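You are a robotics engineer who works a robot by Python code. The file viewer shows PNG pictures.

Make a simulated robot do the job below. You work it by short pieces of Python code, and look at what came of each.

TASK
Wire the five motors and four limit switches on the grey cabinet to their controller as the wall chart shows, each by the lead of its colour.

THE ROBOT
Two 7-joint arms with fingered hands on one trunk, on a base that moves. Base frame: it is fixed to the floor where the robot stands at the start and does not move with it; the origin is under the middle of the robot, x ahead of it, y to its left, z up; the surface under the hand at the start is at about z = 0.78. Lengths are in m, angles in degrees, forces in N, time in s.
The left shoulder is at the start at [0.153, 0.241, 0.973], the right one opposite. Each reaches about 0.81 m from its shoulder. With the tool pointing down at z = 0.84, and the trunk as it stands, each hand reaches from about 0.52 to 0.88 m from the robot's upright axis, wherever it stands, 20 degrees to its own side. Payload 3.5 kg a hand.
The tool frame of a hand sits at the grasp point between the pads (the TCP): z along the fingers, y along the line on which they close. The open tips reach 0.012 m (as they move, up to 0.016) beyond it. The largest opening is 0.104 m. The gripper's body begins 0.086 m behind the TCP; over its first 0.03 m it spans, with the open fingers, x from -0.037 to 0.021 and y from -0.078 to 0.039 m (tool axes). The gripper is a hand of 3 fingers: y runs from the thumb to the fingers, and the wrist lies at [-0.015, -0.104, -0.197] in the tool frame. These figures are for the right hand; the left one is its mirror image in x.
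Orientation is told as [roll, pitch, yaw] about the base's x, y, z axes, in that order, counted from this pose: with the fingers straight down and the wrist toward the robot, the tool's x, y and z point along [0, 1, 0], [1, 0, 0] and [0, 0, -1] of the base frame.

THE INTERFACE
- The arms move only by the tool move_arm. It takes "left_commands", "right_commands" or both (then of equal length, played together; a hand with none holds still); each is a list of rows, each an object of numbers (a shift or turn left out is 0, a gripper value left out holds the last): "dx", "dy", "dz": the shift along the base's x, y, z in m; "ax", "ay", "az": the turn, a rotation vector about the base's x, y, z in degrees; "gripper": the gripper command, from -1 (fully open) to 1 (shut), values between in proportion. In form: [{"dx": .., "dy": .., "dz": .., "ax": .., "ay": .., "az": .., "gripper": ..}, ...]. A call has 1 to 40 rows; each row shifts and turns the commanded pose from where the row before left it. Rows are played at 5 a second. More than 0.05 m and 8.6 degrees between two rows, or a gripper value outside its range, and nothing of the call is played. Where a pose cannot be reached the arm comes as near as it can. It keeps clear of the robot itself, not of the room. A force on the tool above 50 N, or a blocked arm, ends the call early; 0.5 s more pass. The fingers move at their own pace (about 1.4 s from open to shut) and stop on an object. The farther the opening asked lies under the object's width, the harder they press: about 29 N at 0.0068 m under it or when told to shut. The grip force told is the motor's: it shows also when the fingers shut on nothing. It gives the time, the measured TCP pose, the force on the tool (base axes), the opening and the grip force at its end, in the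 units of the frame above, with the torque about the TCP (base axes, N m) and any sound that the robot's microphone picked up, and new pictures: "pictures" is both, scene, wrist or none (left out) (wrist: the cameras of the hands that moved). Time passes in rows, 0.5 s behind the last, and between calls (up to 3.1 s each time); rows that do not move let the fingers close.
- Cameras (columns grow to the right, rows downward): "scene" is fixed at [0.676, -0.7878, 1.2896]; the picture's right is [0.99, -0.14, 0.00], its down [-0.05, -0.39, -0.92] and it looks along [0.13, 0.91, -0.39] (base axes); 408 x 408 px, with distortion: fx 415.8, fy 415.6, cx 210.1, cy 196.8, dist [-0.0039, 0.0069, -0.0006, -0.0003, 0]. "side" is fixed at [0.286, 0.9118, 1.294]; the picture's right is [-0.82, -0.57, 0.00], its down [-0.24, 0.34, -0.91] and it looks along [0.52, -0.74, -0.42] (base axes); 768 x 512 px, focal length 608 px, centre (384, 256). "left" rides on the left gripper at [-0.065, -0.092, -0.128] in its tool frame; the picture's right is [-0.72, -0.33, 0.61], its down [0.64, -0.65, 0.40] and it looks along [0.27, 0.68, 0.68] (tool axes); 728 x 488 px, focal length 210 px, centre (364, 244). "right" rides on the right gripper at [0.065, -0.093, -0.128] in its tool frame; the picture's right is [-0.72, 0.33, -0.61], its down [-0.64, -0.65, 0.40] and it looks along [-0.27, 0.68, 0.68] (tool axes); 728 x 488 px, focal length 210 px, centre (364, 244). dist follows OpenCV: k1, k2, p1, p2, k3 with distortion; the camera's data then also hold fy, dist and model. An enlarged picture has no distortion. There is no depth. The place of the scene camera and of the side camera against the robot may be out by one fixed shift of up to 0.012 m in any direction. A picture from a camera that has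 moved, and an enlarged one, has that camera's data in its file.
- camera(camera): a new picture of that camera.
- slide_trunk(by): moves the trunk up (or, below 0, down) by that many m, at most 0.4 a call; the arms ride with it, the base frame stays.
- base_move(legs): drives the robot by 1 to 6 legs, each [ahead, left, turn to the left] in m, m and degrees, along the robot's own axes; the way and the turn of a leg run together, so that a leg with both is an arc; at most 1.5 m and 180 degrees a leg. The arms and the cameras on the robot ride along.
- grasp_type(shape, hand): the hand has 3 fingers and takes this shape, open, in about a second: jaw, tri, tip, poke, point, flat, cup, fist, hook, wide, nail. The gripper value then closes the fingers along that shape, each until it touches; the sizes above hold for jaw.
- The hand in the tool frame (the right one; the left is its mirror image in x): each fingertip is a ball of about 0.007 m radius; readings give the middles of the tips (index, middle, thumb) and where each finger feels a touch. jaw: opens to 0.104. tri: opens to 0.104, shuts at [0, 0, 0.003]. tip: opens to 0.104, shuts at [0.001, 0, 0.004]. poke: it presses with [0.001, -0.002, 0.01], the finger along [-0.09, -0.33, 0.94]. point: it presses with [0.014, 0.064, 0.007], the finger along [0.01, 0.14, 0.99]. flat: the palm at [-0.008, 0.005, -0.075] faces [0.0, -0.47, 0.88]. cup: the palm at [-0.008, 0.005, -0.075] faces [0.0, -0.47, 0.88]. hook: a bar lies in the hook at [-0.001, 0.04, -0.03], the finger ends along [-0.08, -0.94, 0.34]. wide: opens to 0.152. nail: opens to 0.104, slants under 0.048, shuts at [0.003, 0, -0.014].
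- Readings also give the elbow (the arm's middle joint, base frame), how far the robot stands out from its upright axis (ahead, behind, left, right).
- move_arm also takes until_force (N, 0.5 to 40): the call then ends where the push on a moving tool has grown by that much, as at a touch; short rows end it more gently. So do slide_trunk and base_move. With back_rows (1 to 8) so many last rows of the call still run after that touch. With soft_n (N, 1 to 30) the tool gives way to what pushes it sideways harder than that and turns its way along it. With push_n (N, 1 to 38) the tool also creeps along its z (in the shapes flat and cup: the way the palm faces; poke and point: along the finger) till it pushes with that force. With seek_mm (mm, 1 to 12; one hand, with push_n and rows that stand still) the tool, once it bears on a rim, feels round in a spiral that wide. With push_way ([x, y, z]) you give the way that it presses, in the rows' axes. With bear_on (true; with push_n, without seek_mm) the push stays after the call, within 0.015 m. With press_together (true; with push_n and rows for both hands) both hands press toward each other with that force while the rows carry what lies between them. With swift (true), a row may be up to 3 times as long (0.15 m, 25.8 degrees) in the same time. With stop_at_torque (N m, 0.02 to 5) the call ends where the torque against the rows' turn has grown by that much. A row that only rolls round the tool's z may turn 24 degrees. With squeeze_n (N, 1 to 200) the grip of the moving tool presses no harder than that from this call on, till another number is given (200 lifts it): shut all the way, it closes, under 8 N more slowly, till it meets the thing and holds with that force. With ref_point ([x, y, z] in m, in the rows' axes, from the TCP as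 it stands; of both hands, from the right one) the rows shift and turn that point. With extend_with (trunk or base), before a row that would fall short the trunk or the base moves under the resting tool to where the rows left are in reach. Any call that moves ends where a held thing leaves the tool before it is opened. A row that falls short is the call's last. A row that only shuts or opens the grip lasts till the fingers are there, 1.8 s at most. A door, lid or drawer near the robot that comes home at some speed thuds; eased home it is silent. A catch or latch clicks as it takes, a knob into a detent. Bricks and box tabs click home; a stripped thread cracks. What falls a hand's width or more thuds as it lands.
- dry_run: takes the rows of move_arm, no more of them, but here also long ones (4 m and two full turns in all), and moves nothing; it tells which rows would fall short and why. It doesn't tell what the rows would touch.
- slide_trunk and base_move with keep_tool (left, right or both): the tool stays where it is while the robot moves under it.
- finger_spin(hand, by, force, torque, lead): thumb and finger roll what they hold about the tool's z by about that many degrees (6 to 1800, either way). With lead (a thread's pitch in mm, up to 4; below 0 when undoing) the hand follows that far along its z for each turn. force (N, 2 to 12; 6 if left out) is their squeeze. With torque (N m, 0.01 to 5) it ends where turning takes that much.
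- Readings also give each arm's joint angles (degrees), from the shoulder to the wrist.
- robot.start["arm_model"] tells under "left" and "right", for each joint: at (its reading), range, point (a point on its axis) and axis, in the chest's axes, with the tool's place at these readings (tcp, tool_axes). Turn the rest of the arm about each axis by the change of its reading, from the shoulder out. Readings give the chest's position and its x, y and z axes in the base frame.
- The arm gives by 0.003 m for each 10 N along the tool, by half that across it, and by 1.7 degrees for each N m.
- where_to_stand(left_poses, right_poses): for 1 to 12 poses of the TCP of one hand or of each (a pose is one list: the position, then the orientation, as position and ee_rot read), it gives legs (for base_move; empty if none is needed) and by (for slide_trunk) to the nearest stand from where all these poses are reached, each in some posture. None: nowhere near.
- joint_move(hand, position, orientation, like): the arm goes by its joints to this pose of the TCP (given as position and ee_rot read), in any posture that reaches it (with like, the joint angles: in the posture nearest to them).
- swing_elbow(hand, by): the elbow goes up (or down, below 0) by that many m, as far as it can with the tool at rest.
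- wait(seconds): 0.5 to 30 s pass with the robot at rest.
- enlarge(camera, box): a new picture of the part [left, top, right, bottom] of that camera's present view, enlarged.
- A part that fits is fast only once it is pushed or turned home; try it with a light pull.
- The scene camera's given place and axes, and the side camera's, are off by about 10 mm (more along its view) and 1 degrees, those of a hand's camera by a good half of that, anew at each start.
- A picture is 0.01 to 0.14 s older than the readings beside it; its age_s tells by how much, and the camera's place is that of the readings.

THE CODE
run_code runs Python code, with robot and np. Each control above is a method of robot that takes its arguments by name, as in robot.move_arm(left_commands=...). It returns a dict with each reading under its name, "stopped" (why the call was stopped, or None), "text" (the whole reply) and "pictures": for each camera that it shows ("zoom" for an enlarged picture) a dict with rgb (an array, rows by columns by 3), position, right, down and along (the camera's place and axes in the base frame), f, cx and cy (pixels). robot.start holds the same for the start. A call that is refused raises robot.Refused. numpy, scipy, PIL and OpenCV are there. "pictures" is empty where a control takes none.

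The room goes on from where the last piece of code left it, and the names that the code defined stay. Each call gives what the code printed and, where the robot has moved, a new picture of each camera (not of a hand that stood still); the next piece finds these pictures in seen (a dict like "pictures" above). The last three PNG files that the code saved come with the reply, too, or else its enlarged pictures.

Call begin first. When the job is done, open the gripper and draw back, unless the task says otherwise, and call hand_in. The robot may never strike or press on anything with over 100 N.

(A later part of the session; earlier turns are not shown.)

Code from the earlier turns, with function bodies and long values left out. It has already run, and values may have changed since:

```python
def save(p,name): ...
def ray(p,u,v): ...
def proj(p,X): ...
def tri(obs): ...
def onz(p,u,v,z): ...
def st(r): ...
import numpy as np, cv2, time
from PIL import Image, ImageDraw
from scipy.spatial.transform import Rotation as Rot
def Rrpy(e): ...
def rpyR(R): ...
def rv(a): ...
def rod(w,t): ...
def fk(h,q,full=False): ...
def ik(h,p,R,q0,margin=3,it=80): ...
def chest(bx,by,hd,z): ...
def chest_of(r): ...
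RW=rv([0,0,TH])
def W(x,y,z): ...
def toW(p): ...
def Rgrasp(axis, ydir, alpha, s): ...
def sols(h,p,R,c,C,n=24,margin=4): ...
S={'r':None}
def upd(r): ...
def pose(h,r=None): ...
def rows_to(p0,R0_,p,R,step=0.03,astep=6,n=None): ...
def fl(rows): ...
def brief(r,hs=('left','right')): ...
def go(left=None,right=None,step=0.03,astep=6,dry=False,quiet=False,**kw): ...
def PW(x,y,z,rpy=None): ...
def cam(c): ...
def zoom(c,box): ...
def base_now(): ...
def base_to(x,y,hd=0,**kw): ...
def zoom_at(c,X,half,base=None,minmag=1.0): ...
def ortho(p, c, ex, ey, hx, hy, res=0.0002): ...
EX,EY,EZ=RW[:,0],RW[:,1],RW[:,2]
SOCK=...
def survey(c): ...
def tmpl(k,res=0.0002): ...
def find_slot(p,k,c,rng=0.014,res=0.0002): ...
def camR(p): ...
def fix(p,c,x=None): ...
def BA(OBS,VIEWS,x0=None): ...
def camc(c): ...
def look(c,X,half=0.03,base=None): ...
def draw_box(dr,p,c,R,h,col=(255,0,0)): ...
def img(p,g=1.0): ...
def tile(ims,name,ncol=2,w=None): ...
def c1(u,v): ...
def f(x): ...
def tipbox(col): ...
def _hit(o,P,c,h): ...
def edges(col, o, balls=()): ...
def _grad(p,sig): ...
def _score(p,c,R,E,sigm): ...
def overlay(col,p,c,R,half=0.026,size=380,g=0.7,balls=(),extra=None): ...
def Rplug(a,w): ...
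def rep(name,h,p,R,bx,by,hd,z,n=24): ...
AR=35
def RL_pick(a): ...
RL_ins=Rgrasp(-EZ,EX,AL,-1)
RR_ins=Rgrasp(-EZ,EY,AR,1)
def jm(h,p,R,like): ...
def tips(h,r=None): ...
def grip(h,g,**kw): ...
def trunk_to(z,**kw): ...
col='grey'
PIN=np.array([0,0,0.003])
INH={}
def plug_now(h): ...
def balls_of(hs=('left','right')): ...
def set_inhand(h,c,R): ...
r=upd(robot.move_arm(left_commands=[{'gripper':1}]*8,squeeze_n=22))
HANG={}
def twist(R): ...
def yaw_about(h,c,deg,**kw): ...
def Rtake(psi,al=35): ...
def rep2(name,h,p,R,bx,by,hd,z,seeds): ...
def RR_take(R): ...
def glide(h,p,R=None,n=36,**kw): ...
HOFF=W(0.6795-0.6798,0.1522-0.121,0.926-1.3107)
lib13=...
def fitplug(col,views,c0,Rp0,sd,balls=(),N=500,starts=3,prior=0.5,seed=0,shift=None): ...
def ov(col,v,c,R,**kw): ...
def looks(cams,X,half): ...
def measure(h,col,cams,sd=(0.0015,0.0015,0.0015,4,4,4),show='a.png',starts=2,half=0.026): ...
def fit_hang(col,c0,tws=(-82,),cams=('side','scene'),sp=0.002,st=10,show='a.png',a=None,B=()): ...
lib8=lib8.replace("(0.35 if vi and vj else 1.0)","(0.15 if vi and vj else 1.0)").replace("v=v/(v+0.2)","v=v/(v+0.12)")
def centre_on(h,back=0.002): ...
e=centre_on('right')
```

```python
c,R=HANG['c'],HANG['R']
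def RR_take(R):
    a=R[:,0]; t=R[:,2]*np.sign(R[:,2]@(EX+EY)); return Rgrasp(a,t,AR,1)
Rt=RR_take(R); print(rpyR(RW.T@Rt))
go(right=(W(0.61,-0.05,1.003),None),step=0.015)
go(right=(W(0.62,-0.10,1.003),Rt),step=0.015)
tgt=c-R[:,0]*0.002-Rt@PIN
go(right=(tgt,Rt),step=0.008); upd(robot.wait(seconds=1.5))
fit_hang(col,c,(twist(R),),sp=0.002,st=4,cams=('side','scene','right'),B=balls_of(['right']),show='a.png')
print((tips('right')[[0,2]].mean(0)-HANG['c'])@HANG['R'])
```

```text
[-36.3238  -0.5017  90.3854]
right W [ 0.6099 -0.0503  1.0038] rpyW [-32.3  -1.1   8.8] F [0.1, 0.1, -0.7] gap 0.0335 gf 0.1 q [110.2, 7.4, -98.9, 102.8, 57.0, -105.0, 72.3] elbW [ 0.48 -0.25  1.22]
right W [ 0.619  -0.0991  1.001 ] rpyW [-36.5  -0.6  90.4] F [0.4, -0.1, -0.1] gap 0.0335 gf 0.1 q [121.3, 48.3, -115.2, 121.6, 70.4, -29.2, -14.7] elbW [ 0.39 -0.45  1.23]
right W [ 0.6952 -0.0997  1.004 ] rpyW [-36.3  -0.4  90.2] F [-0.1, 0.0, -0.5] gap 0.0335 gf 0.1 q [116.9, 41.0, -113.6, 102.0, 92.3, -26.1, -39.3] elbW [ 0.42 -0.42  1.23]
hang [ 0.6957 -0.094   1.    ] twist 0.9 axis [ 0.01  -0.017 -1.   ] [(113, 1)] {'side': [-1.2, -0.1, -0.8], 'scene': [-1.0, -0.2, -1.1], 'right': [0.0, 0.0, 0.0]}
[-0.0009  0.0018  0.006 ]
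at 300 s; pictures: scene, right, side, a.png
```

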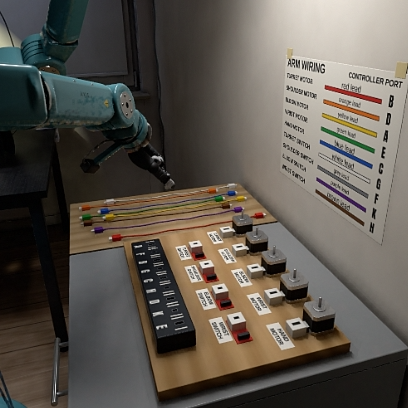

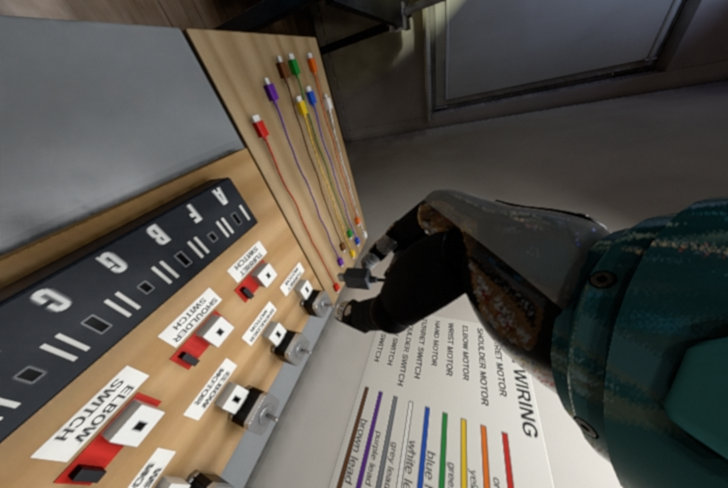

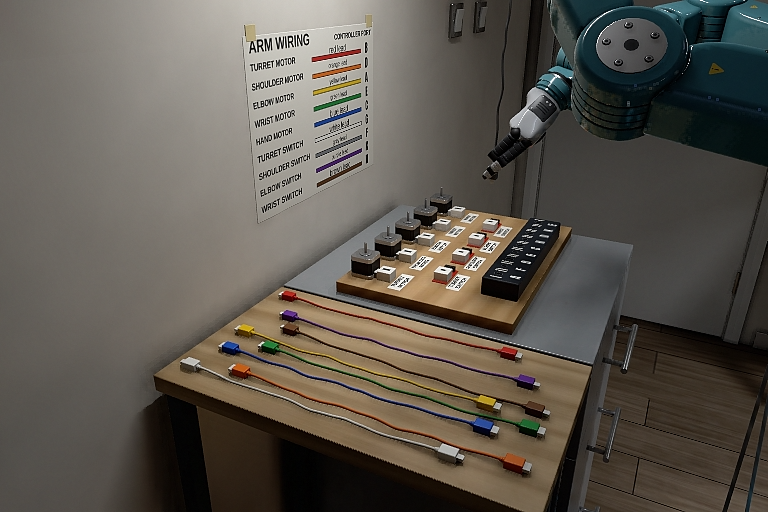

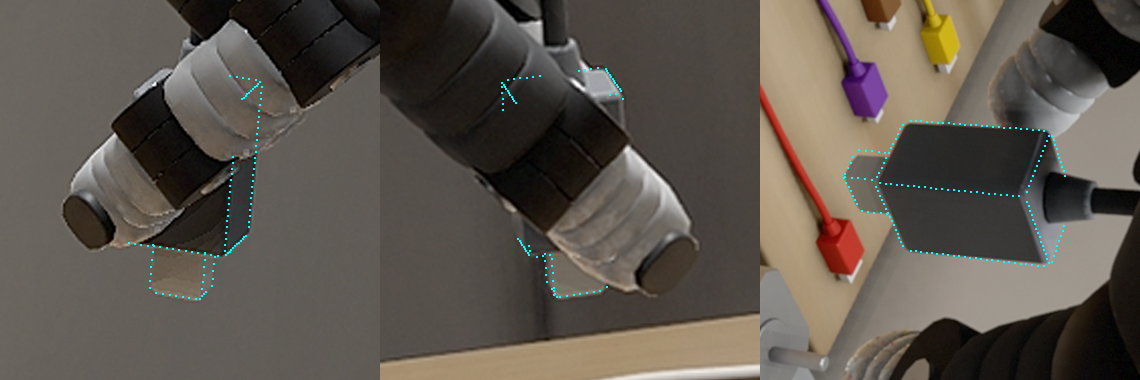

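```python
for it in range(2):
    e=centre_on('right'); print('e',toW(e))
    if np.linalg.norm(e)>0.001: go(right=(pose('right')[0]+e,None),step=0.002,quiet=True)
    upd(robot.wait(seconds=2))
    i1=fit_hang(col,HANG['c'],(twist(HANG['R']),),sp=0.0015,st=3,cams=('side','scene','right'),B=balls_of(['right']),show=None)
    print((tips('right')[[0,2]].mean(0)-HANG['c'])@HANG['R'])
set_inhand('right',HANG['c'],HANG['R'])
grip('right',0.5,squeeze_n=5); grip('right',1,squeeze_n=5)
r=upd(robot.move_arm(right_commands=[{}]*4)); print(r['right_grasp_force'],r['right_fingertips'],r.get('right_touch'))
i2=measure('right',col,['right','side','scene'],sd=(0.0015,0.0015,0.0015,5,4,4),show=None)
tile(i1+i2,'a.png',3)
```

```text
e [-0.0019  0.006   0.001 ]
hang [ 0.6947 -0.0932  0.9994] twist 0.4 axis [ 0.008 -0.034 -0.999] [(132, 0)] {'side': [-0.7, -0.2, -0.1], 'scene': [-0.4, -0.2, -0.8], 'right': [0.0, 0.0, 0.0]}
[-0.0031  0.0007  0.0008]
e [-0.0007  0.0008 -0.0012]
hang [ 0.6953 -0.0946  1.0002] twist 1.4 axis [ 0.01  -0.035 -0.999] [(113, 1)] {'side': [-1.2, 0.1, -1.4], 'scene': [-1.3, -0.1, -1.0], 'right': [0.0, 0.0, 0.0]}
[-0.0004 -0.0012 -0.0033]
right tips [[-0.0002, 0.0178, 0.0046], [-0.0094, -0.0039, -0.0482], [-0.0004, -0.0218, 0.0031]] gap 0.0257 gf 0.2 F [-1.1, 0.8, -0.4] {'left_touch': [[-0.0009, 0.0061, 0.0028], None, [-0.0008, -0.0089, 0.0029]]}
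right tips [[0.0007, 0.0122, 0.0039], [-0.009, -0.0026, -0.0522], [-0.0007, -0.0108, 0.0033]] gap 0.0091 gf 5.2 F [0.2, -0.7, 0.5] {'left_touch': [[-0.001, 0.0053, 0.0032], None, [-0.0012, -0.0087, 0.0034]], 'right_touch': [[0.0019, 0.0067, 0.0044], None, [0.0002, -0.0051, 0.003]]}
5.3 [[0.0011, 0.0113, 0.0039], [-0.0091, -0.0028, -0.0569], [-0.0007, -0.0108, 0.0033]] [[0.0005, 0.007, 0.0039], None, [-0.0003, -0.0047, 0.0033]]
fit [108.3, 108.1] d [-0.4 -2.2 -2.7  0.1 -0.1 -0.4] alt [-0.4 -2.2 -2.6  0.3 -0.6 -0.3] inhand mm [ 0.8 -0.9  3.3] alpha 36.1 ay -2.8 shifts {'side': [-1.0, 0.2, -1.6], 'scene': [-1.2, -0.2, -1.0]}
at 313 s; pictures: scene, right, side, a.png
```

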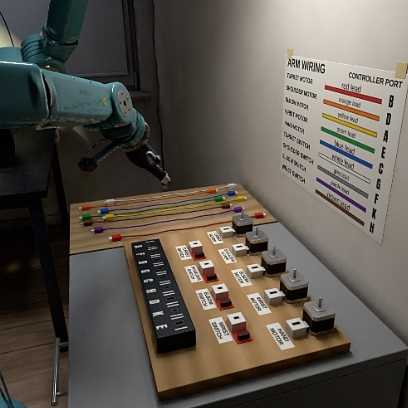

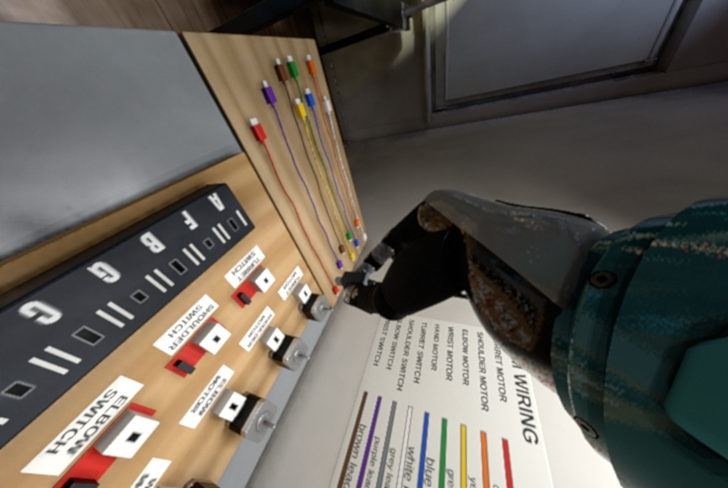

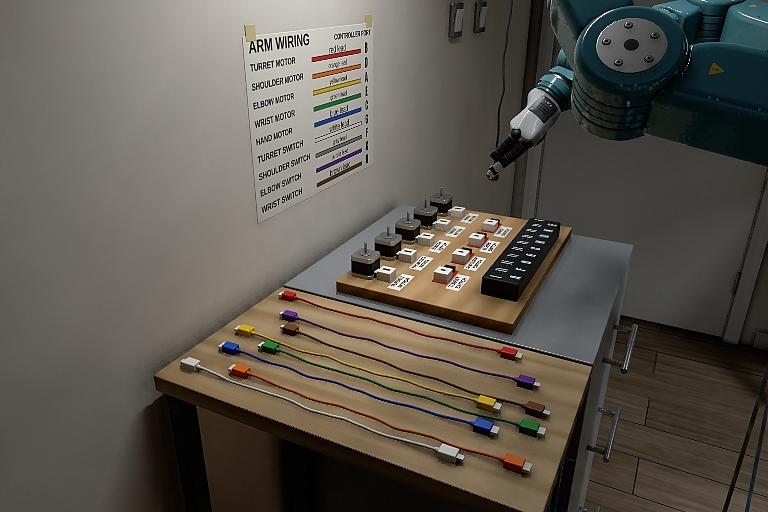

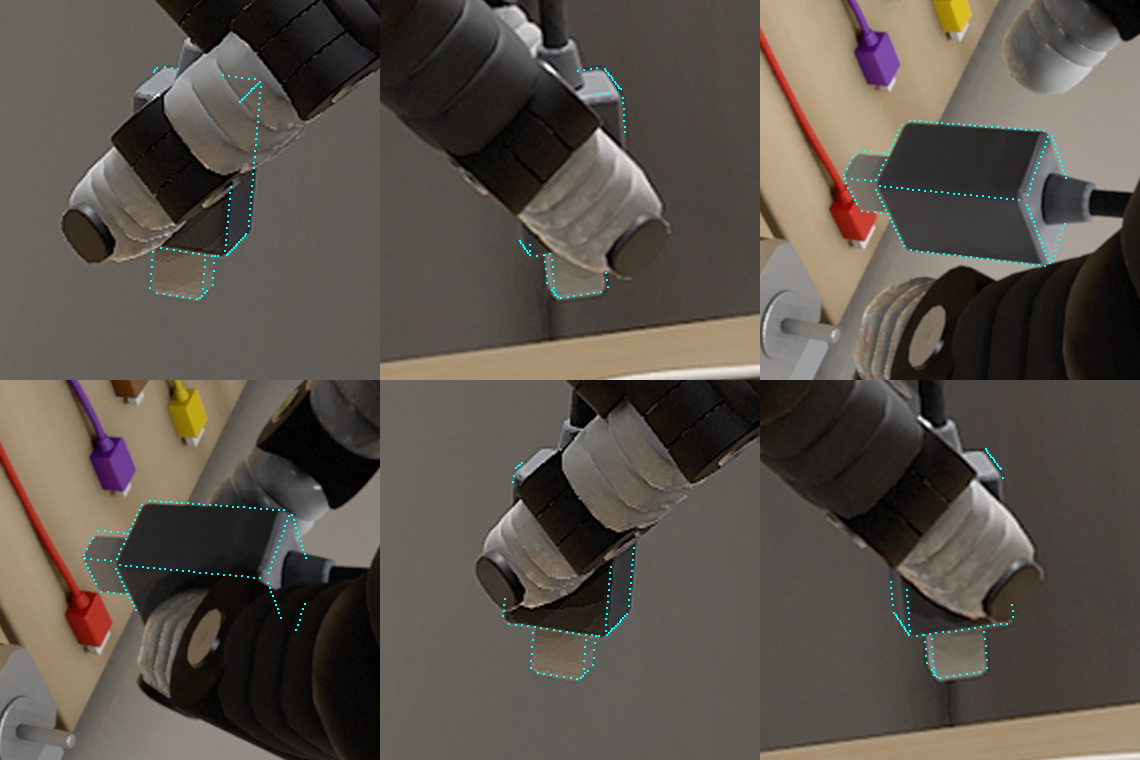

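```python
grip('right',1,squeeze_n=9)
r=upd(robot.move_arm(right_commands=[{'gripper':1}]*6)); print(r['right_grasp_force'],r['right_fingertips'],r.get('right_touch'))
go(left=PW(0.70,0.03,1.25,[-70,0,0]),step=0.015)
measure('right',col,['right','side','scene'],sd=(0.001,0.001,0.001,3,3,3))
```

```text
right tips [[0.0011, 0.0113, 0.0039], [-0.0093, -0.0015, -0.058], [-0.0007, -0.0108, 0.0033]] gap 0.0088 gf 9.3 F [0.1, 0.7, -0.3] {'left_touch': [[-0.001, 0.0061, 0.0032], None, [-0.0009, -0.0086, 0.0033]], 'right_touch': [[0.0012, 0.0059, 0.0033], None, [0.0018, -0.0062, 0.0032]]}
8.9 [[0.0011, 0.0113, 0.0039], [-0.0093, -0.0015, -0.058], [-0.0007, -0.0108, 0.0033]] [[0.0015, 0.0058, 0.0043], None, [0.0011, -0.0069, 0.003]]
left W [0.7004 0.0302 1.2504] rpyW [-70.2   0.1   0. ] F [-0.3, 1.0, -0.5] gap 0.0123 gf 9.3 q [84.1, 29.0, -39.4, 93.9, 73.9, -58.6, 79.2] elbW [0.45 0.37 1.12]
fit [113.4, 113.3] d [ 0.1 -0.1  0.2  1.8  0.3 -0.2] alt [ 0.1 -0.1  0.2  1.8  0.2 -0.2] inhand mm [ 1.  -1.1  3.3] alpha 36.3 ay -2.5 shifts {'side': [-1.1, 0.2, -1.7], 'scene': [-1.4, -0.1, -1.0]}
at 319 s; pictures: scene, left, side, a.png
```

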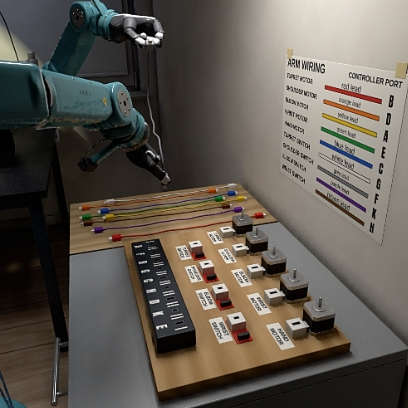

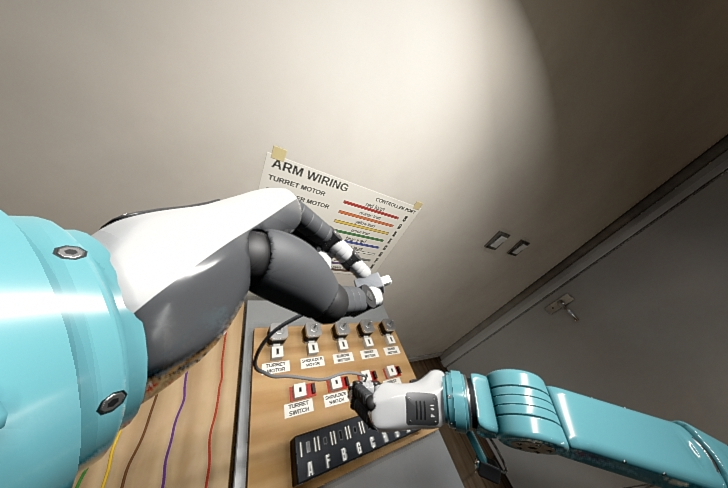

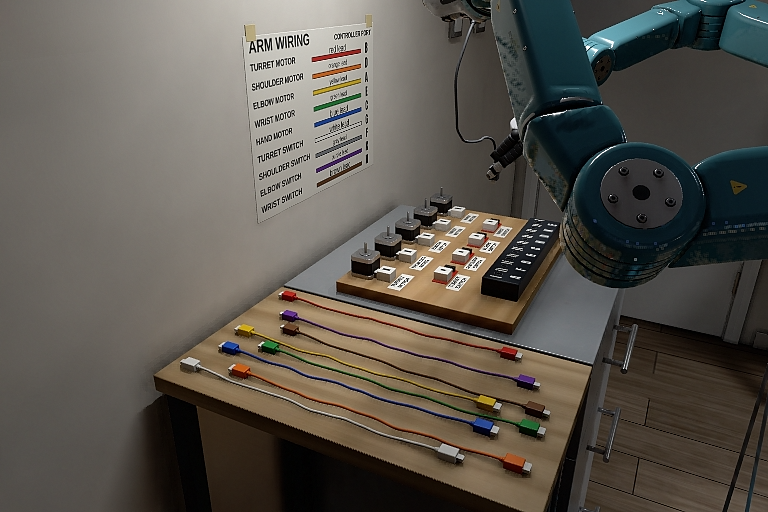

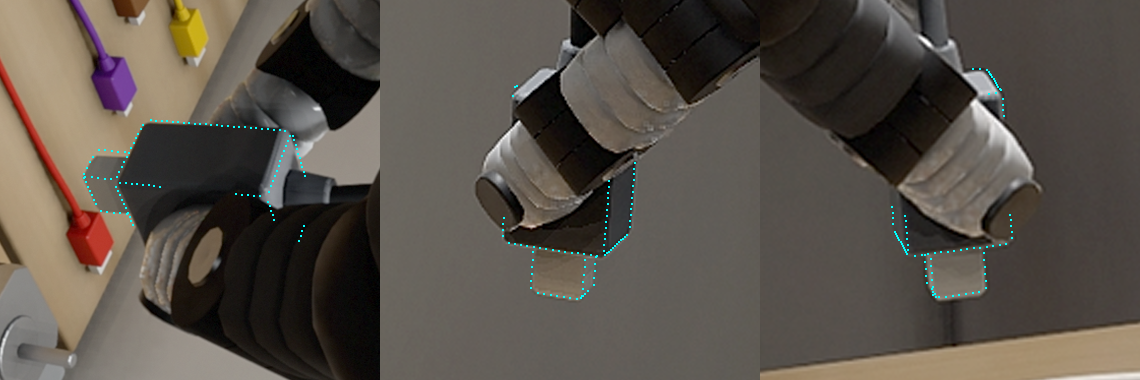

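```python
lib14=r'''
TIPL=0.0189
def hand_for(h,key,gap,dxy=(0,0)):
    # hand pose that puts the plug's tip `gap` over the socket
    _,Rp=plug_now(h); cc,Rc=INH[h]; ref=(RR_ins if h=='right' else RL_ins)@Rc
    Rt=Rplug(-EZ,EX*np.sign(ref[:,1]@EX)); Rh=Rt@Rc.T
    c=SOCK[key]+EZ*(TIPL+gap)+EX*dxy[0]+EY*dxy[1]
    return c-Rh@cc,Rh
def slotpoly(key):
    hx=0.0066 if key[0] in 'mABCDE' else 0.0042; hy=0.0029
    return [SOCK[key]+np.array([sx*hx*EX+sy*hy*EY for sx,sy in((1,1),(1,-1),(-1,-1),(-1,1),(1,1))])]
def tip_err(h,key):
    c,R=plug_now(h); return toW(c+R[:,0]*TIPL-SOCK[key])
'''
open('lib14.py','w').write(lib14); exec(lib14)
trunk_to(1.09)
key='s1'
pr,Rr=hand_for('right',key,0.03)
go(right=(pr,Rr),left=PW(0.72,0.02,1.06,[-45,0,0]),step=0.012,astep=3)
go(right=hand_for('right',key,0.006),step=0.006)
measure('right',col,['right','side','scene','left'],sd=(0.001,0.001,0.001,3,3,3),show=None)
c,R=plug_now('right'); print('tip err',tip_err('right',key),'R',np.round(RW.T@R,3))
tile([ov(col,v,c,R,half=0.03,size=500,extra=slotpoly(key),balls=balls_of(['right'])) for v in S['views']],'a.png',2)
```

```text
chest [0.1881, 0.0279, 1.0887] None
left W [0.7209 0.0214 1.0571] rpyW [-44.7   0.    0.1] F [0.8, -0.9, 0.2] gap 0.014 gf 9.8 q [84.0, 22.6, -40.3, 97.5, 58.4, -78.1, 71.0] elbW [0.49 0.34 1.01]
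right W [ 0.759  -0.1451  0.8711] rpyW [-36.6  -2.7  90.6] F [0.5, -0.9, -0.1] gap 0.0104 gf 8.6 q [82.8, 44.2, -68.6, 91.5, 85.9, -45.1, -62.5] elbW [ 0.44 -0.43  1.01]
right W [ 0.7599 -0.1465  0.8487] rpyW [-36.5  -2.3  90.6] F [-1.3, -0.5, 0.2] gap 0.0104 gf 9.2 q [80.6, 43.7, -69.2, 90.5, 84.7, -43.4, -63.6] elbW [ 0.44 -0.43  1.  ]
fit [105.1, 104.9] d [ 1.3 -1.9 -2.7 -0.6 -0.5 -0.2] alt [ 1.3 -1.9 -2.7 -0.6 -0.5 -0.2] inhand mm [3.3 1.5 3.3] alpha 36.5 ay -3.0 shifts {'side': [-1.1, -0.1, -0.6], 'scene': [-1.0, -0.2, -0.7], 'left': [0.4, 0.2, 0.1]}
tip err [0.0001 0.0014 0.0043] R [[ 0.001  1.     0.009]
 [-0.013  0.009 -1.   ]
 [-1.     0.001  0.013]]
at 324 s; pictures: scene, right, left, side, a.png
```

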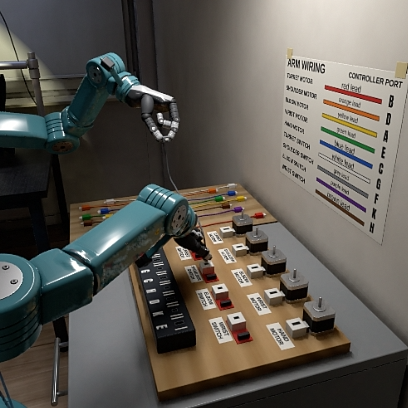

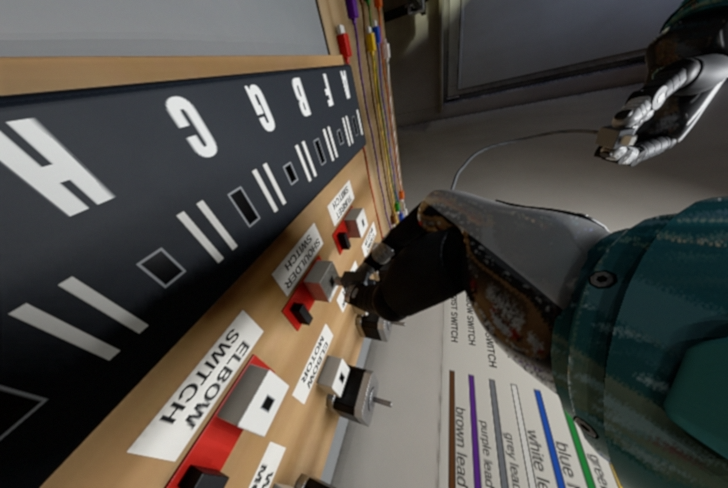

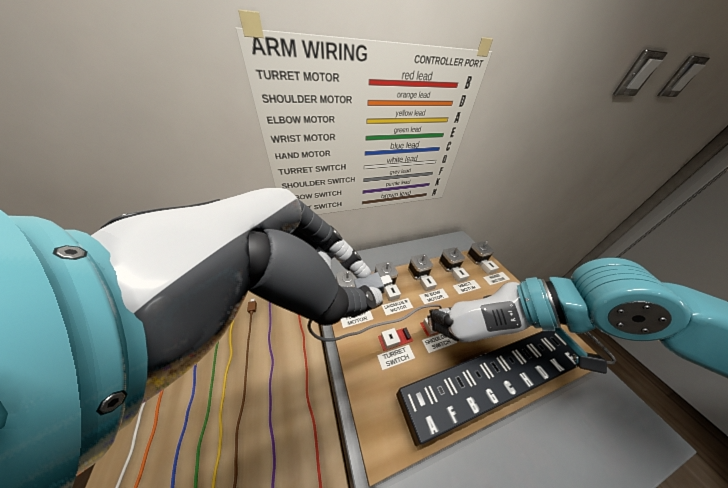

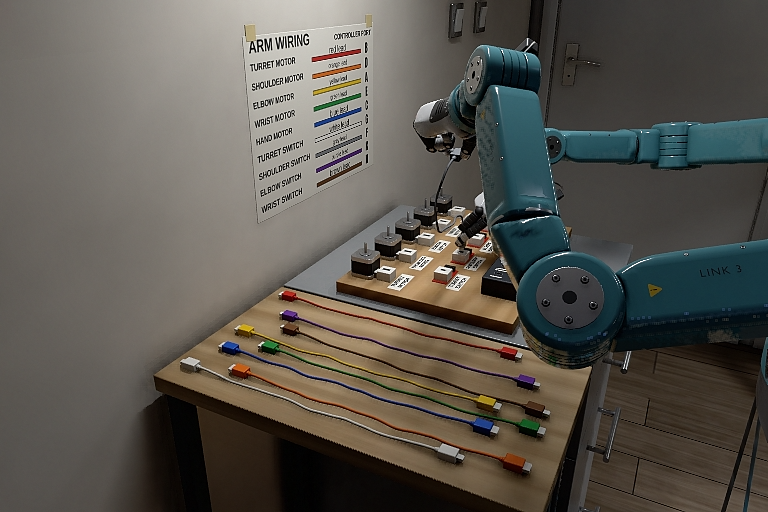

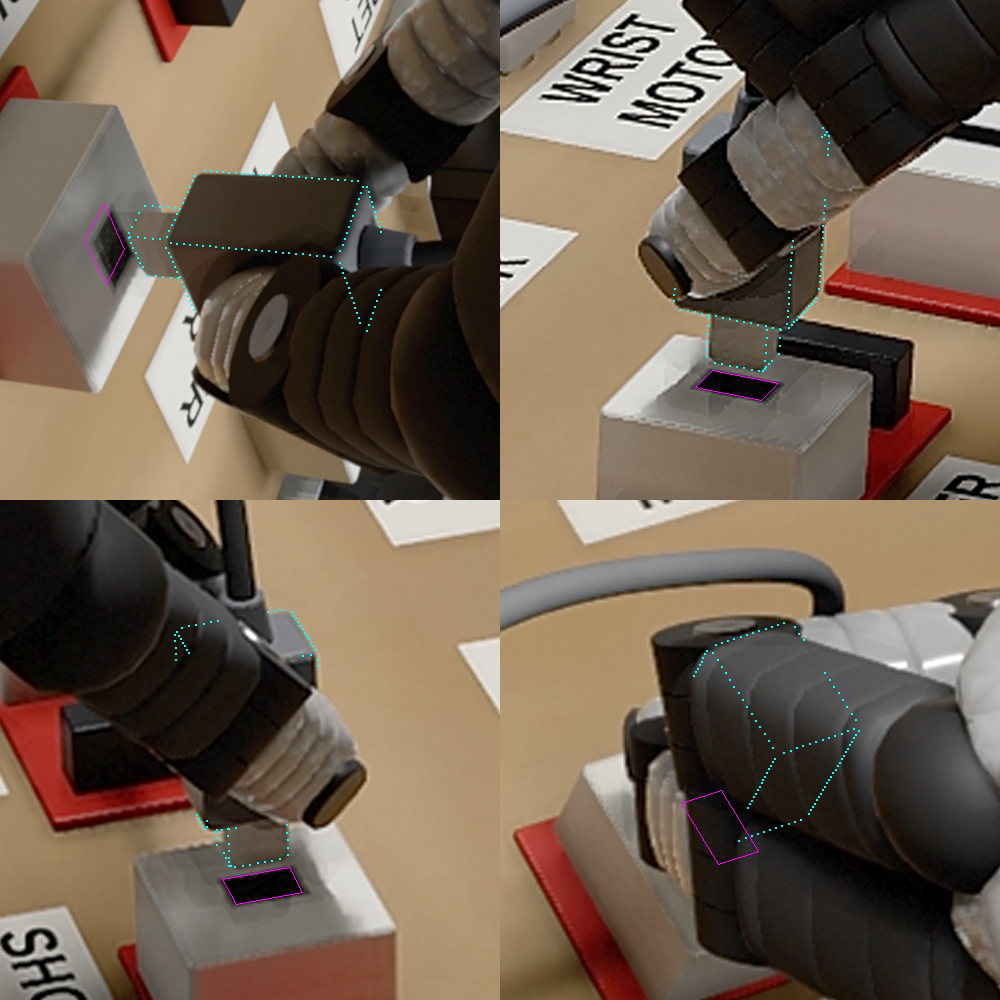

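```python
lib15=r'''
def nudge(h,d,w=None,ref=None,n=2,**kw):
    w=np.zeros(3) if w is None else w
    rows=fl([dict(dx=d[0]/n,dy=d[1]/n,dz=d[2]/n,ax=w[0]/n,ay=w[1]/n,az=w[2]/n)]*n)
    if ref is not None: kw['ref_point']=[float(x) for x in ref-pose(h)[0]]
    return upd(robot.move_arm(**{h+'_commands':rows},**kw))
def align(h,col,key,cams=None,sd=(0.0012,0.0012,0.0012,2.5,2.5,2.5),show='a.png',starts=2):
    cams=cams or [h,'side','scene']
    c0,Rp=plug_now(h); vs=looks(cams,SOCK[key]+EZ*0.012,0.03); sh=[]; info={}
    for v in vs:
        if v['cam'] in('left','right'):
            P,s=find_slot(v,key,SOCK[key],0.005); d=SOCK[key]-P; u=SOCK[key]-v['position']; u/=np.linalg.norm(u); d=d-u*(d@u)
            ok=s>0.6 and np.linalg.norm(d)<0.003; info[v['cam']]=(round(s,2),np.round(toW(d)*1e3,1).tolist())
            if ok: v['position']=v['position']+d
            if ok and v['cam']==h: c0=c0+d
            sh.append(0.0002 if ok else 0.0008)
        else: sh.append(0.0002)
    B=balls_of([h]); c,R,b=fitplug(col,vs,c0,Rp,sd,B,starts=starts,shift=sh)
    set_inhand(h,c,R); e=tip_err(h,key)
    Rt=Rplug(-EZ,EX*np.sign(R[:,1]@EX)); w=Rot.from_matrix(Rt@R.T).as_rotvec(degrees=True)
    print('align',[round(float(x[0]),1) for x in b],'d',np.round(b[0][1]*[1e3,1e3,1e3,1,1,1],1),'alt',np.round(b[-1][1]*[1e3,1e3,1e3,1,1,1],1),info,'\n   tip err mm',np.round(e*1e3,2),'rot fix',np.round(toW(w),1),'inhand',np.round(INH[h][0]*1e3,1),'tips',S['r'][h+'_fingertips'][0],S['r'][h+'_fingertips'][2])
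    ims=[ov(col,v,c,R,half=0.028,size=420,extra=slotpoly(key),balls=B) for v in vs]
    if show: tile(ims,show,3)
    S['views']=vs; S['ims']=ims
    return e,w
def correct(h,key,e,w,gap=0.003):
    c,R=plug_now(h); return nudge(h,RW@np.array([-e[0],-e[1],gap-e[2]]),w,ref=c+R[:,0]*TIPL)
'''
open('lib15.py','w').write(lib15); exec(lib15)
e,w=align('right',col,key,show=None); i1=S['ims']
correct('right',key,e,w,0.004)
e,w=align('right',col,key,show=None); tile(i1+S['ims'],'a.png',3)
```

```text
align [89.3, 87.2] d [-0.1 -1.   0.3 -0.1  0.2  0. ] alt [-0.  -0.8  0.1  1.  -0.5 -0.5] {'right': (0.72, [0.3, -0.7, -0.3])} 
   tip err mm [-0.54  0.46  4.09] rot fix [ 0.6  0.1 -0.6] inhand [4.  0.6 3.1] tips [0.0011, 0.0113, 0.0039] [0.0011, -0.0108, 0.0017]
align [94.7, 94.3] d [-1.4  1.  -0.9  1.9 -0.4  0.4] alt [-1.3  1.1 -0.9  1.7 -0.7  0.4] {'right': (0.81, [-0.4, -1.0, -1.6])} 
   tip err mm [-0.04 -0.25  3.85] rot fix [ 0.5 -0.   1.6] inhand [3.5 0.5 3.6] tips [0.0011, 0.0113, 0.0039] [0.0011, -0.0108, 0.0017]
at 325 s; pictures: scene, side, a.png
```

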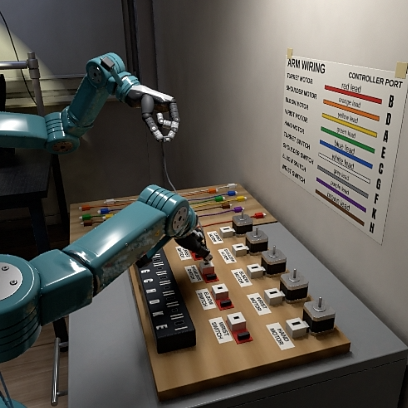

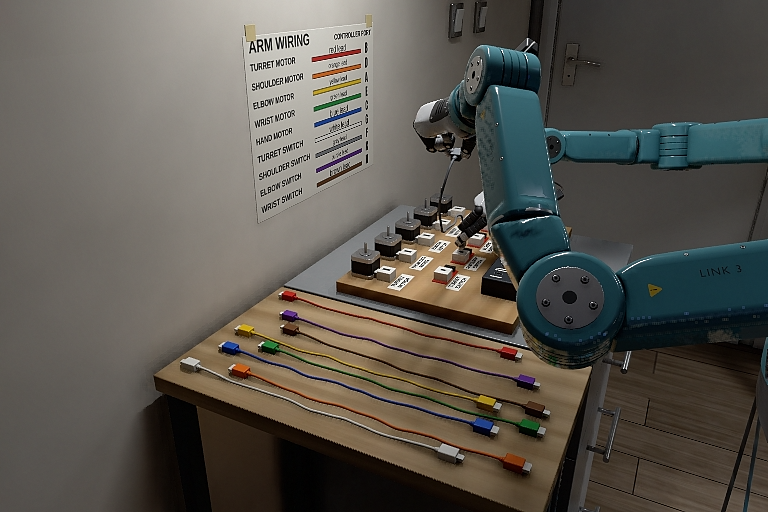

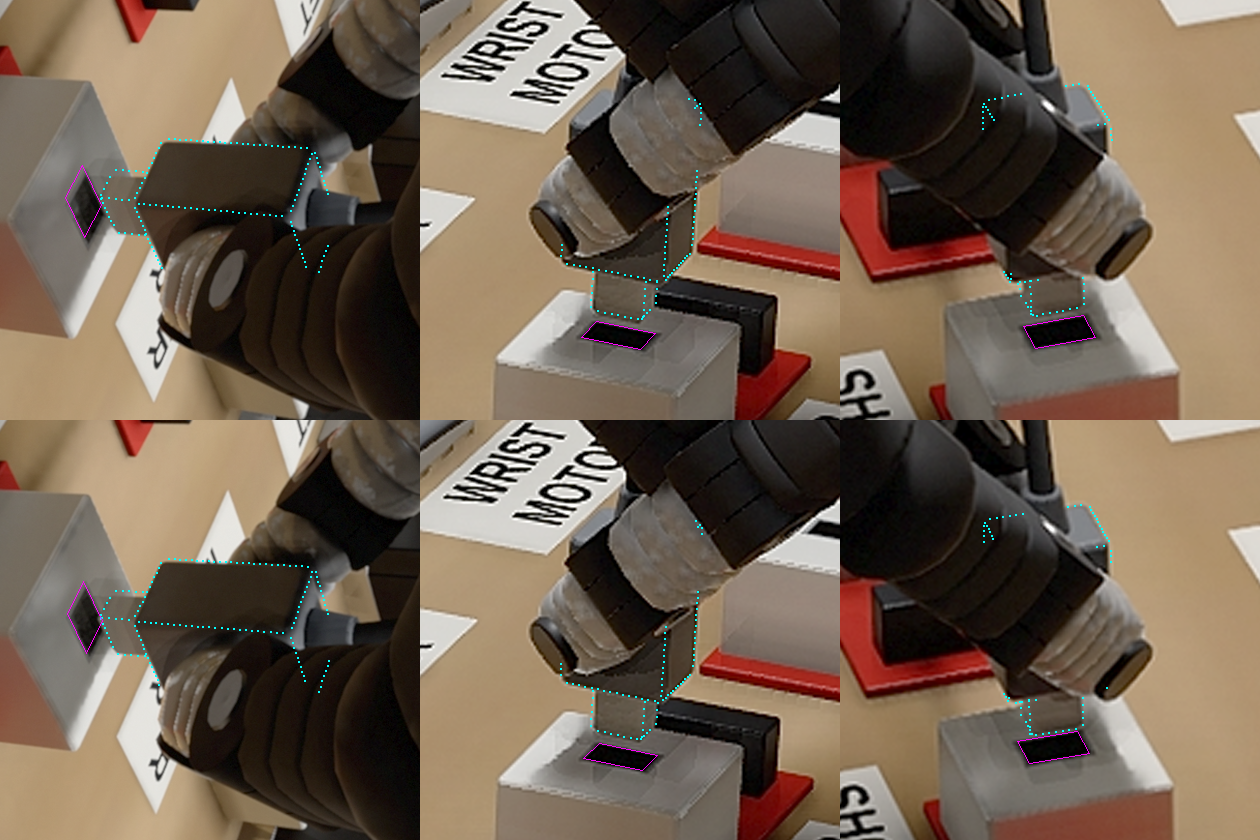

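```python
def press(h,steps,fmax=9):
    for d in steps:
        r=upd(robot.move_arm(**{h+'_commands':[{'dz':-d},{},{}]}))
        F=np.array(r.get(h+'_mean force',r[h+'_contact_force']))
        print('z',r[h+'_position'][2],'F',np.round(toW(F),1),'gf',r[h+'_grasp_force'],'tips',r[h+'_fingertips'][0],r[h+'_fingertips'][2],{k:v for k,v in r.items() if 'sound' in k or 'hear' in k},r['stopped'])
        if F[2]>fmax: break
    return r
r=press('right',[0.003,0.0015,0.0015,0.0015,0.0015,0.0015,0.0015],7)
print(r['text'])
e,w=align('right',col,key,sd=(0.002,0.001,0.001,3,3,3))
```

```text
z 0.8465 F [0.3 0.2 0. ] gf 8.8 tips [0.0011, 0.0113, 0.0039] [0.0011, -0.0108, 0.0017] {} None
z 0.8457 F [-0.1 -0.4  0.3] gf 9.4 tips [0.0011, 0.0113, 0.0039] [-0.0001, -0.0116, 0.0016] {} None
z 0.8431 F [-0.1  0.2  1.7] gf 9.1 tips [0.0011, 0.0113, 0.0039] [-0.0001, -0.0116, 0.0016] {} None
z 0.8428 F [ 0.5 -0.3  2. ] gf 9.5 tips [0.0011, 0.0113, 0.0039] [-0.0001, -0.0116, 0.0016] {} None
z 0.8418 F [ 0.5 -0.8  4.3] gf 9.1 tips [0.0011, 0.0113, 0.0039] [-0.0001, -0.0116, 0.0016] {} None
z 0.8415 F [0.7 0.3 5. ] gf 9.1 tips [0.0011, 0.0113, 0.0039] [-0.0001, -0.0116, 0.0016] {} None
z 0.8414 F [ 0.3 -0.1  6.4] gf 8.9 tips [0.0011, 0.0113, 0.0039] [-0.0001, -0.0116, 0.0016] {} None
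time_s: 330.4
left_position: [0.7094, 0.1274, 1.0574]
left_ee_rot: [-44.7, -0.1, 8.6]
left_contact_force: [1.2, 0.4, -1.1]
left_mean force: [-0.03, -0.03, 0.06]
left_torque: [0.02, 0.01, -0.02]
left_finger_gap: 0.0113
left_grasp_force: 9.8
left_shape: tip
left_fingertips: [[-0.0019, 0.0111, 0.0041], [0.0094, -0.0025, -0.0572], [-0.0006, -0.0147, 0.0026]]
left_touch: [[-0.0007, 0.0071, 0.0041], -, [-0.0012, -0.0083, 0.0022]]
left_joint angles: [84.0, 22.5, -40.3, 97.5, 58.3, -78.0, 71.1]
left_elbow: [0.431, 0.408, 1.0073]
right_position: [0.7709, -0.033, 0.8414]
right_ee_rot: [-36.3, -2.9, 98.6]
right_contact_force: [0.2, -0.3, 6.7]
right_mean force: [0.29, -0.09, 6.37]
right_torque: [0.02, 0.01, -0.06]
right_finger_gap: 0.0105
right_grasp_force: 8.9
right_shape: tip
right_fingertips: [[0.0011, 0.0113, 0.0039], [-0.0093, -0.0015, -0.058], [-0.0001, -0.0116, 0.0016]]
right_touch: [[0.0004, 0.0058, 0.003], -, [0.0003, -0.006, 0.0025]]
right_joint angles: [79.3, 43.8, -68.9, 90.1, 84.8, -42.2, -64.0]
right_elbow: [0.4868, -0.362, 0.9934]
right joints allow a turn about the tool's z of: [170.0, -180.0]
trunk travel left (down, up): [-0.183, 0.571]
robot x, y, heading: [0.1021, 0.0128, 8.9]
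stands out: [0.668, 0.24, 0.413, 0.504]
chest position: [0.1878, 0.0277, 1.0888]
chest axes: [[0.9592, 0.1496, -0.2398], [-0.1541, 0.9881, -0.0002], [0.2369, 0.0371, 0.9708]]
align [85.9, 85.9] d [-2.1  1.5 -0.4 -1.4 -2.8 -0.1] alt [-2.1  1.5 -0.3 -1.4 -2.7 -0.2] {'right': (0.54, [0.4, -0.8, -0.4])} 
   tip err mm [-0.75 -0.13 -1.17] rot fix [3.2 0.1 0.4] inhand [1.1 0.9 2.7] tips [0.0011, 0.0113, 0.0039] [-0.0001, -0.0116, 0.0016]
at 331 s; pictures: scene, right, side, a.png
```

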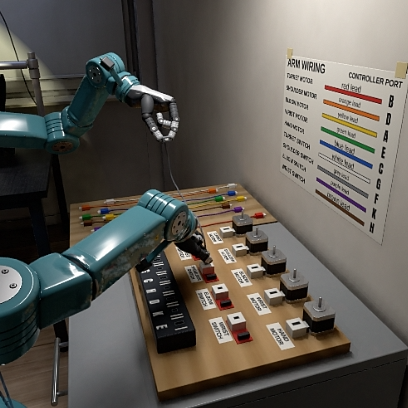

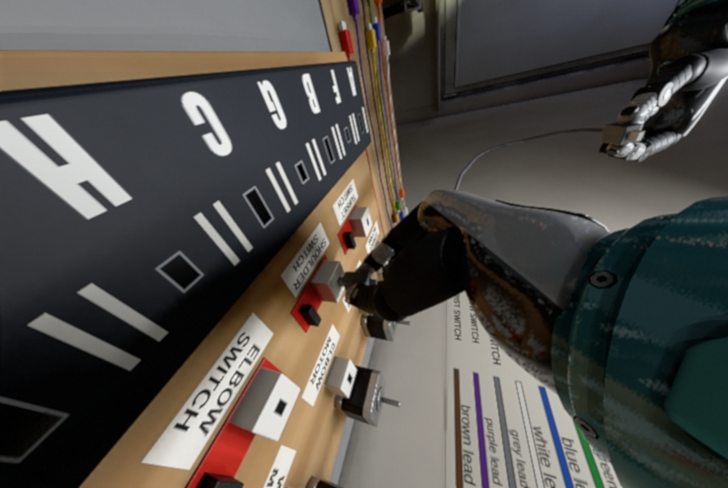

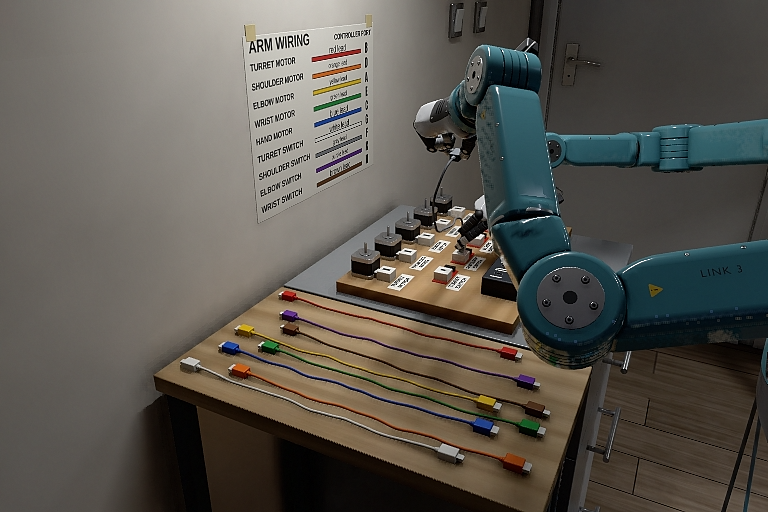

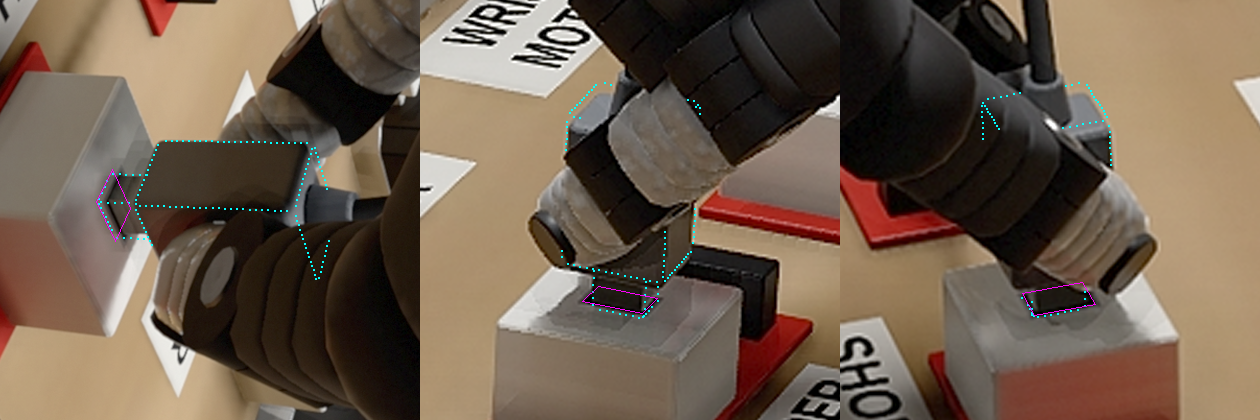

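```python
def crop(p,X,half,size=500,g=0.55):
    sc=p['f']/((X-p['position'])@p['along']); u,v=proj(p,X); h=half*sc; k=size/(2*h)
    M=np.array([[k,0,-(u-h)*k+0.5*k-0.5],[0,k,-(v-h)*k+0.5*k-0.5]])
    return Image.fromarray(cv2.warpAffine(np.asarray(img(p,g)),M,(size,size),flags=cv2.INTER_CUBIC))
tile([crop(v,SOCK[key]+EZ*0.012,0.02) for v in S['views']],'a.png',3)
```

```text
at 331 s; pictures: a.png
```

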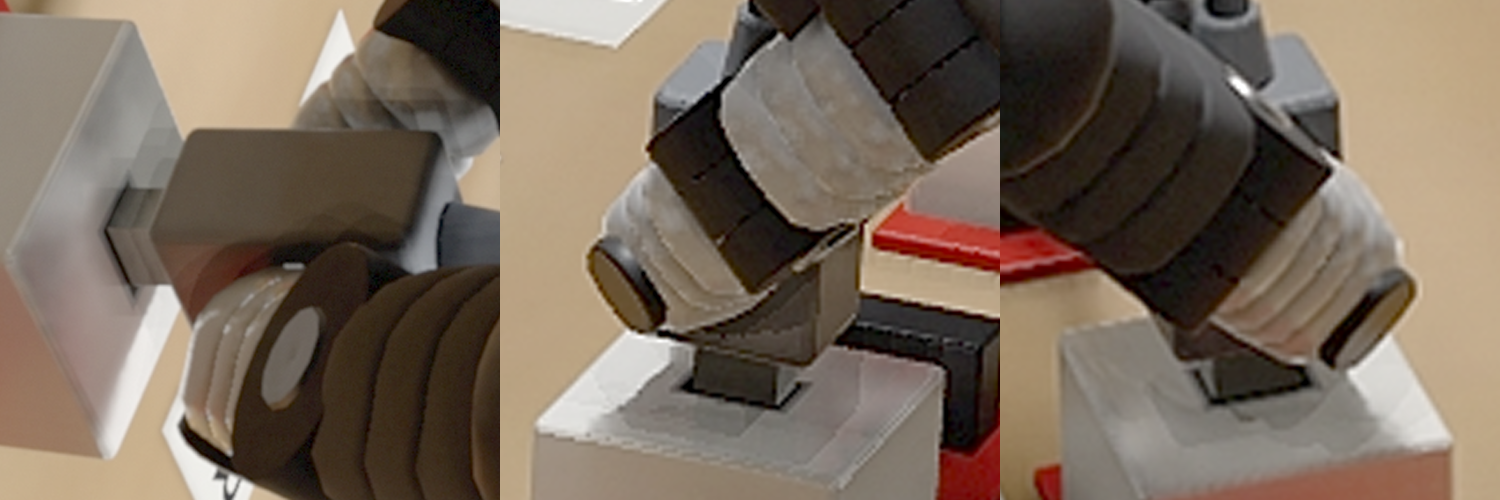

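```python
r=press('right',[0.0015]*8,11)
vs=looks(['right','side','scene'],SOCK[key]+EZ*0.012,0.03)
tile([crop(v,SOCK[key]+EZ*0.012,0.02) for v in vs],'a.png',3)
```

```text
z 0.8399 F [0.3 0.2 6.8] gf 8.9 tips [0.0011, 0.0113, 0.0039] [-0.0001, -0.0116, 0.0016] {} None
z 0.8395 F [ 0.5 -0.2  8.8] gf 9.1 tips [0.0012, 0.01, 0.0029] [0.0003, -0.0118, 0.0031] {} None
z 0.8335 F [ 0.7 -0.7  3. ] gf 8.7 tips [0.0021, 0.008, 0.0027] [0.0021, -0.0117, 0.0035] {} None
z 0.8331 F [ 0.5 -1.1  2.6] gf 9.4 tips [0.0015, 0.0083, 0.0031] [0.0021, -0.0117, 0.0035] {} None
z 0.8317 F [-0.7 -2.8  5.9] gf 8.9 tips [0.0015, 0.0083, 0.0031] [0.0015, -0.0106, 0.0032] {} None
z 0.8313 F [-0.7 -2.1  6.7] gf 9.0 tips [0.0015, 0.0083, 0.0031] [0.0015, -0.0106, 0.0032] {} None
z 0.8312 F [-2.4 -2.6  9.4] gf 9.1 tips [0.0015, 0.0083, 0.0031] [0.0015, -0.0106, 0.0032] {} None
z 0.8312 F [-2.5 -2.4 10.2] gf 8.7 tips [0.0015, 0.0083, 0.0031] [0.0015, -0.0106, 0.0032] {} None
at 337 s; pictures: scene, right, side, a.png
```

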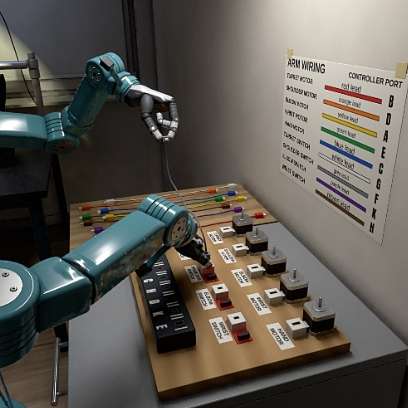

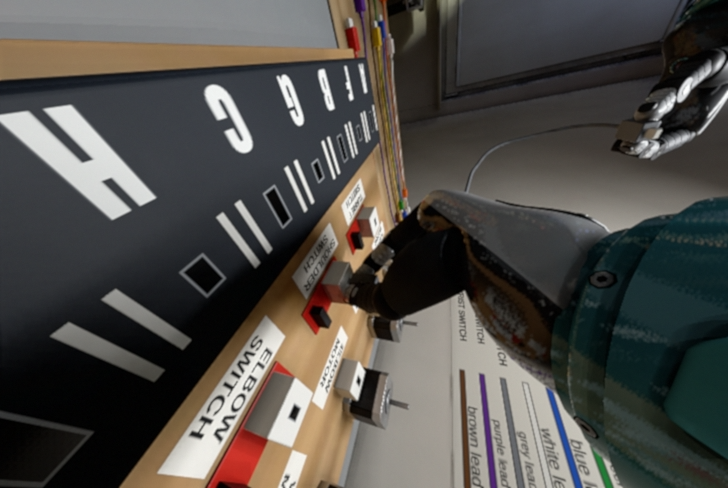

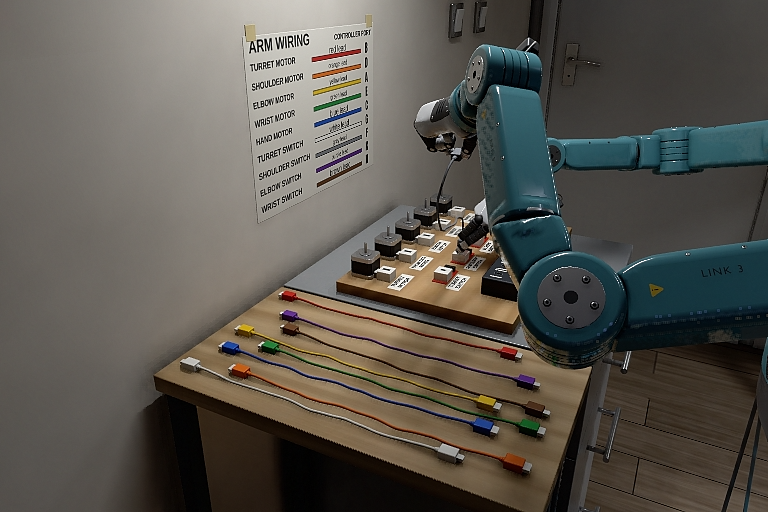

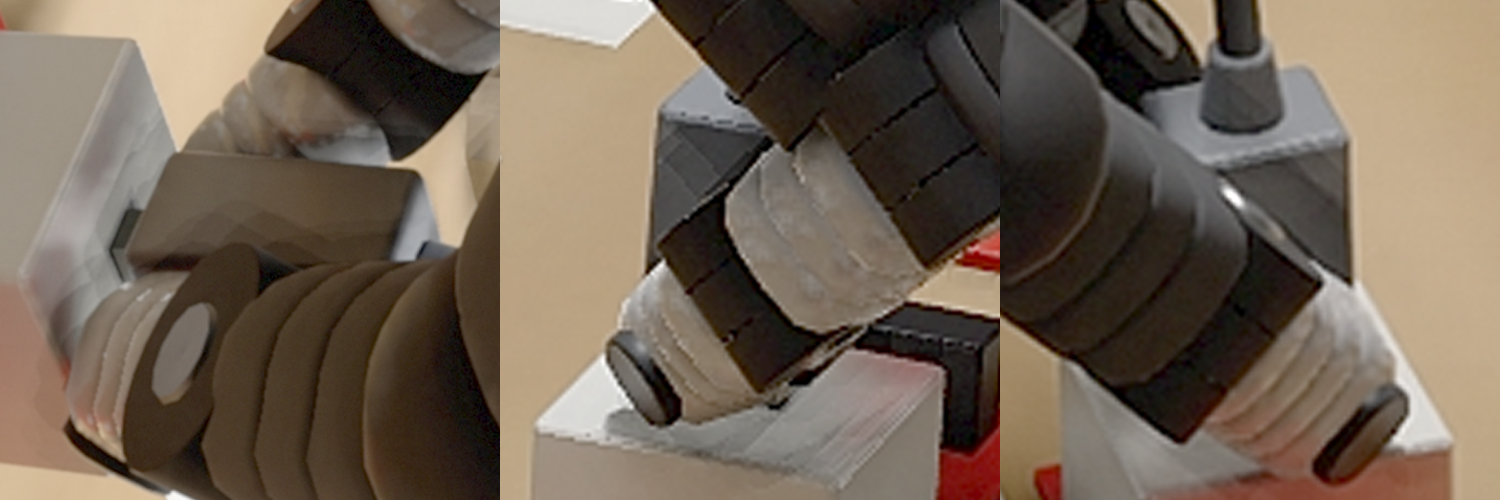

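```python
nudge('right',EZ*0.004); brief(S['r'],['right'])
grip('right',0.4)
nudge('right',EZ*0.010); brief(S['r'],['right'])
set_inhand('right',SOCK[key]+EZ*0.015,Rplug(-EZ,EX))
e,w=align('right',col,key,sd=(0.002,0.0005,0.0005,2,2,2))
print(toW(tips('right')[[0,2]]-SOCK[key]))
```

```text
right W [ 0.758  -0.1462  0.8314] rpyW [-36.2  -2.9  90.2] F [-0.7, -2.6, 4.9] gap 0.0083 gf 8.9 q [78.4, 43.5, -68.9, 89.6, 84.6, -41.6, -64.7] elbW [ 0.43 -0.43  0.99]
right tips [[-0.0001, 0.0219, 0.0044], [-0.0093, -0.004, -0.0485], [0.0003, -0.0232, 0.0028]] gap 0.0332 gf 0.0 F [-0.1, -1.1, -0.2] {'left_touch': [[-0.0008, 0.0067, 0.0031], None, [-0.0009, -0.0094, 0.0027]]}
right W [ 0.7589 -0.1463  0.8384] rpyW [-36.2  -2.8  90. ] F [0.3, -1.0, 0.3] gap 0.0332 gf 0.0 q [79.2, 43.4, -68.6, 89.7, 84.7, -42.6, -64.2] elbW [ 0.43 -0.43  0.99]
align [90.2, 90.1] d [ 0.5 -0.1  0.1 -2.4  2.4  1.7] alt [ 0.4 -0.1  0.1 -2.5  2.5  1.8] {'right': (0.45, [-0.7, -0.3, -1.4])} 
   tip err mm [ 0.44  0.72 -4.32] rot fix [-2.4  1.7 -2.4] inhand [ 1.7 -0.4  2.4] tips [-0.0001, 0.0219, 0.0044] [0.0003, -0.0232, 0.0028]
[[ 0.0025  0.0222  0.0151]
 [ 0.0013 -0.0229  0.0139]]
at 343 s; pictures: scene, right, side, a.png
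```

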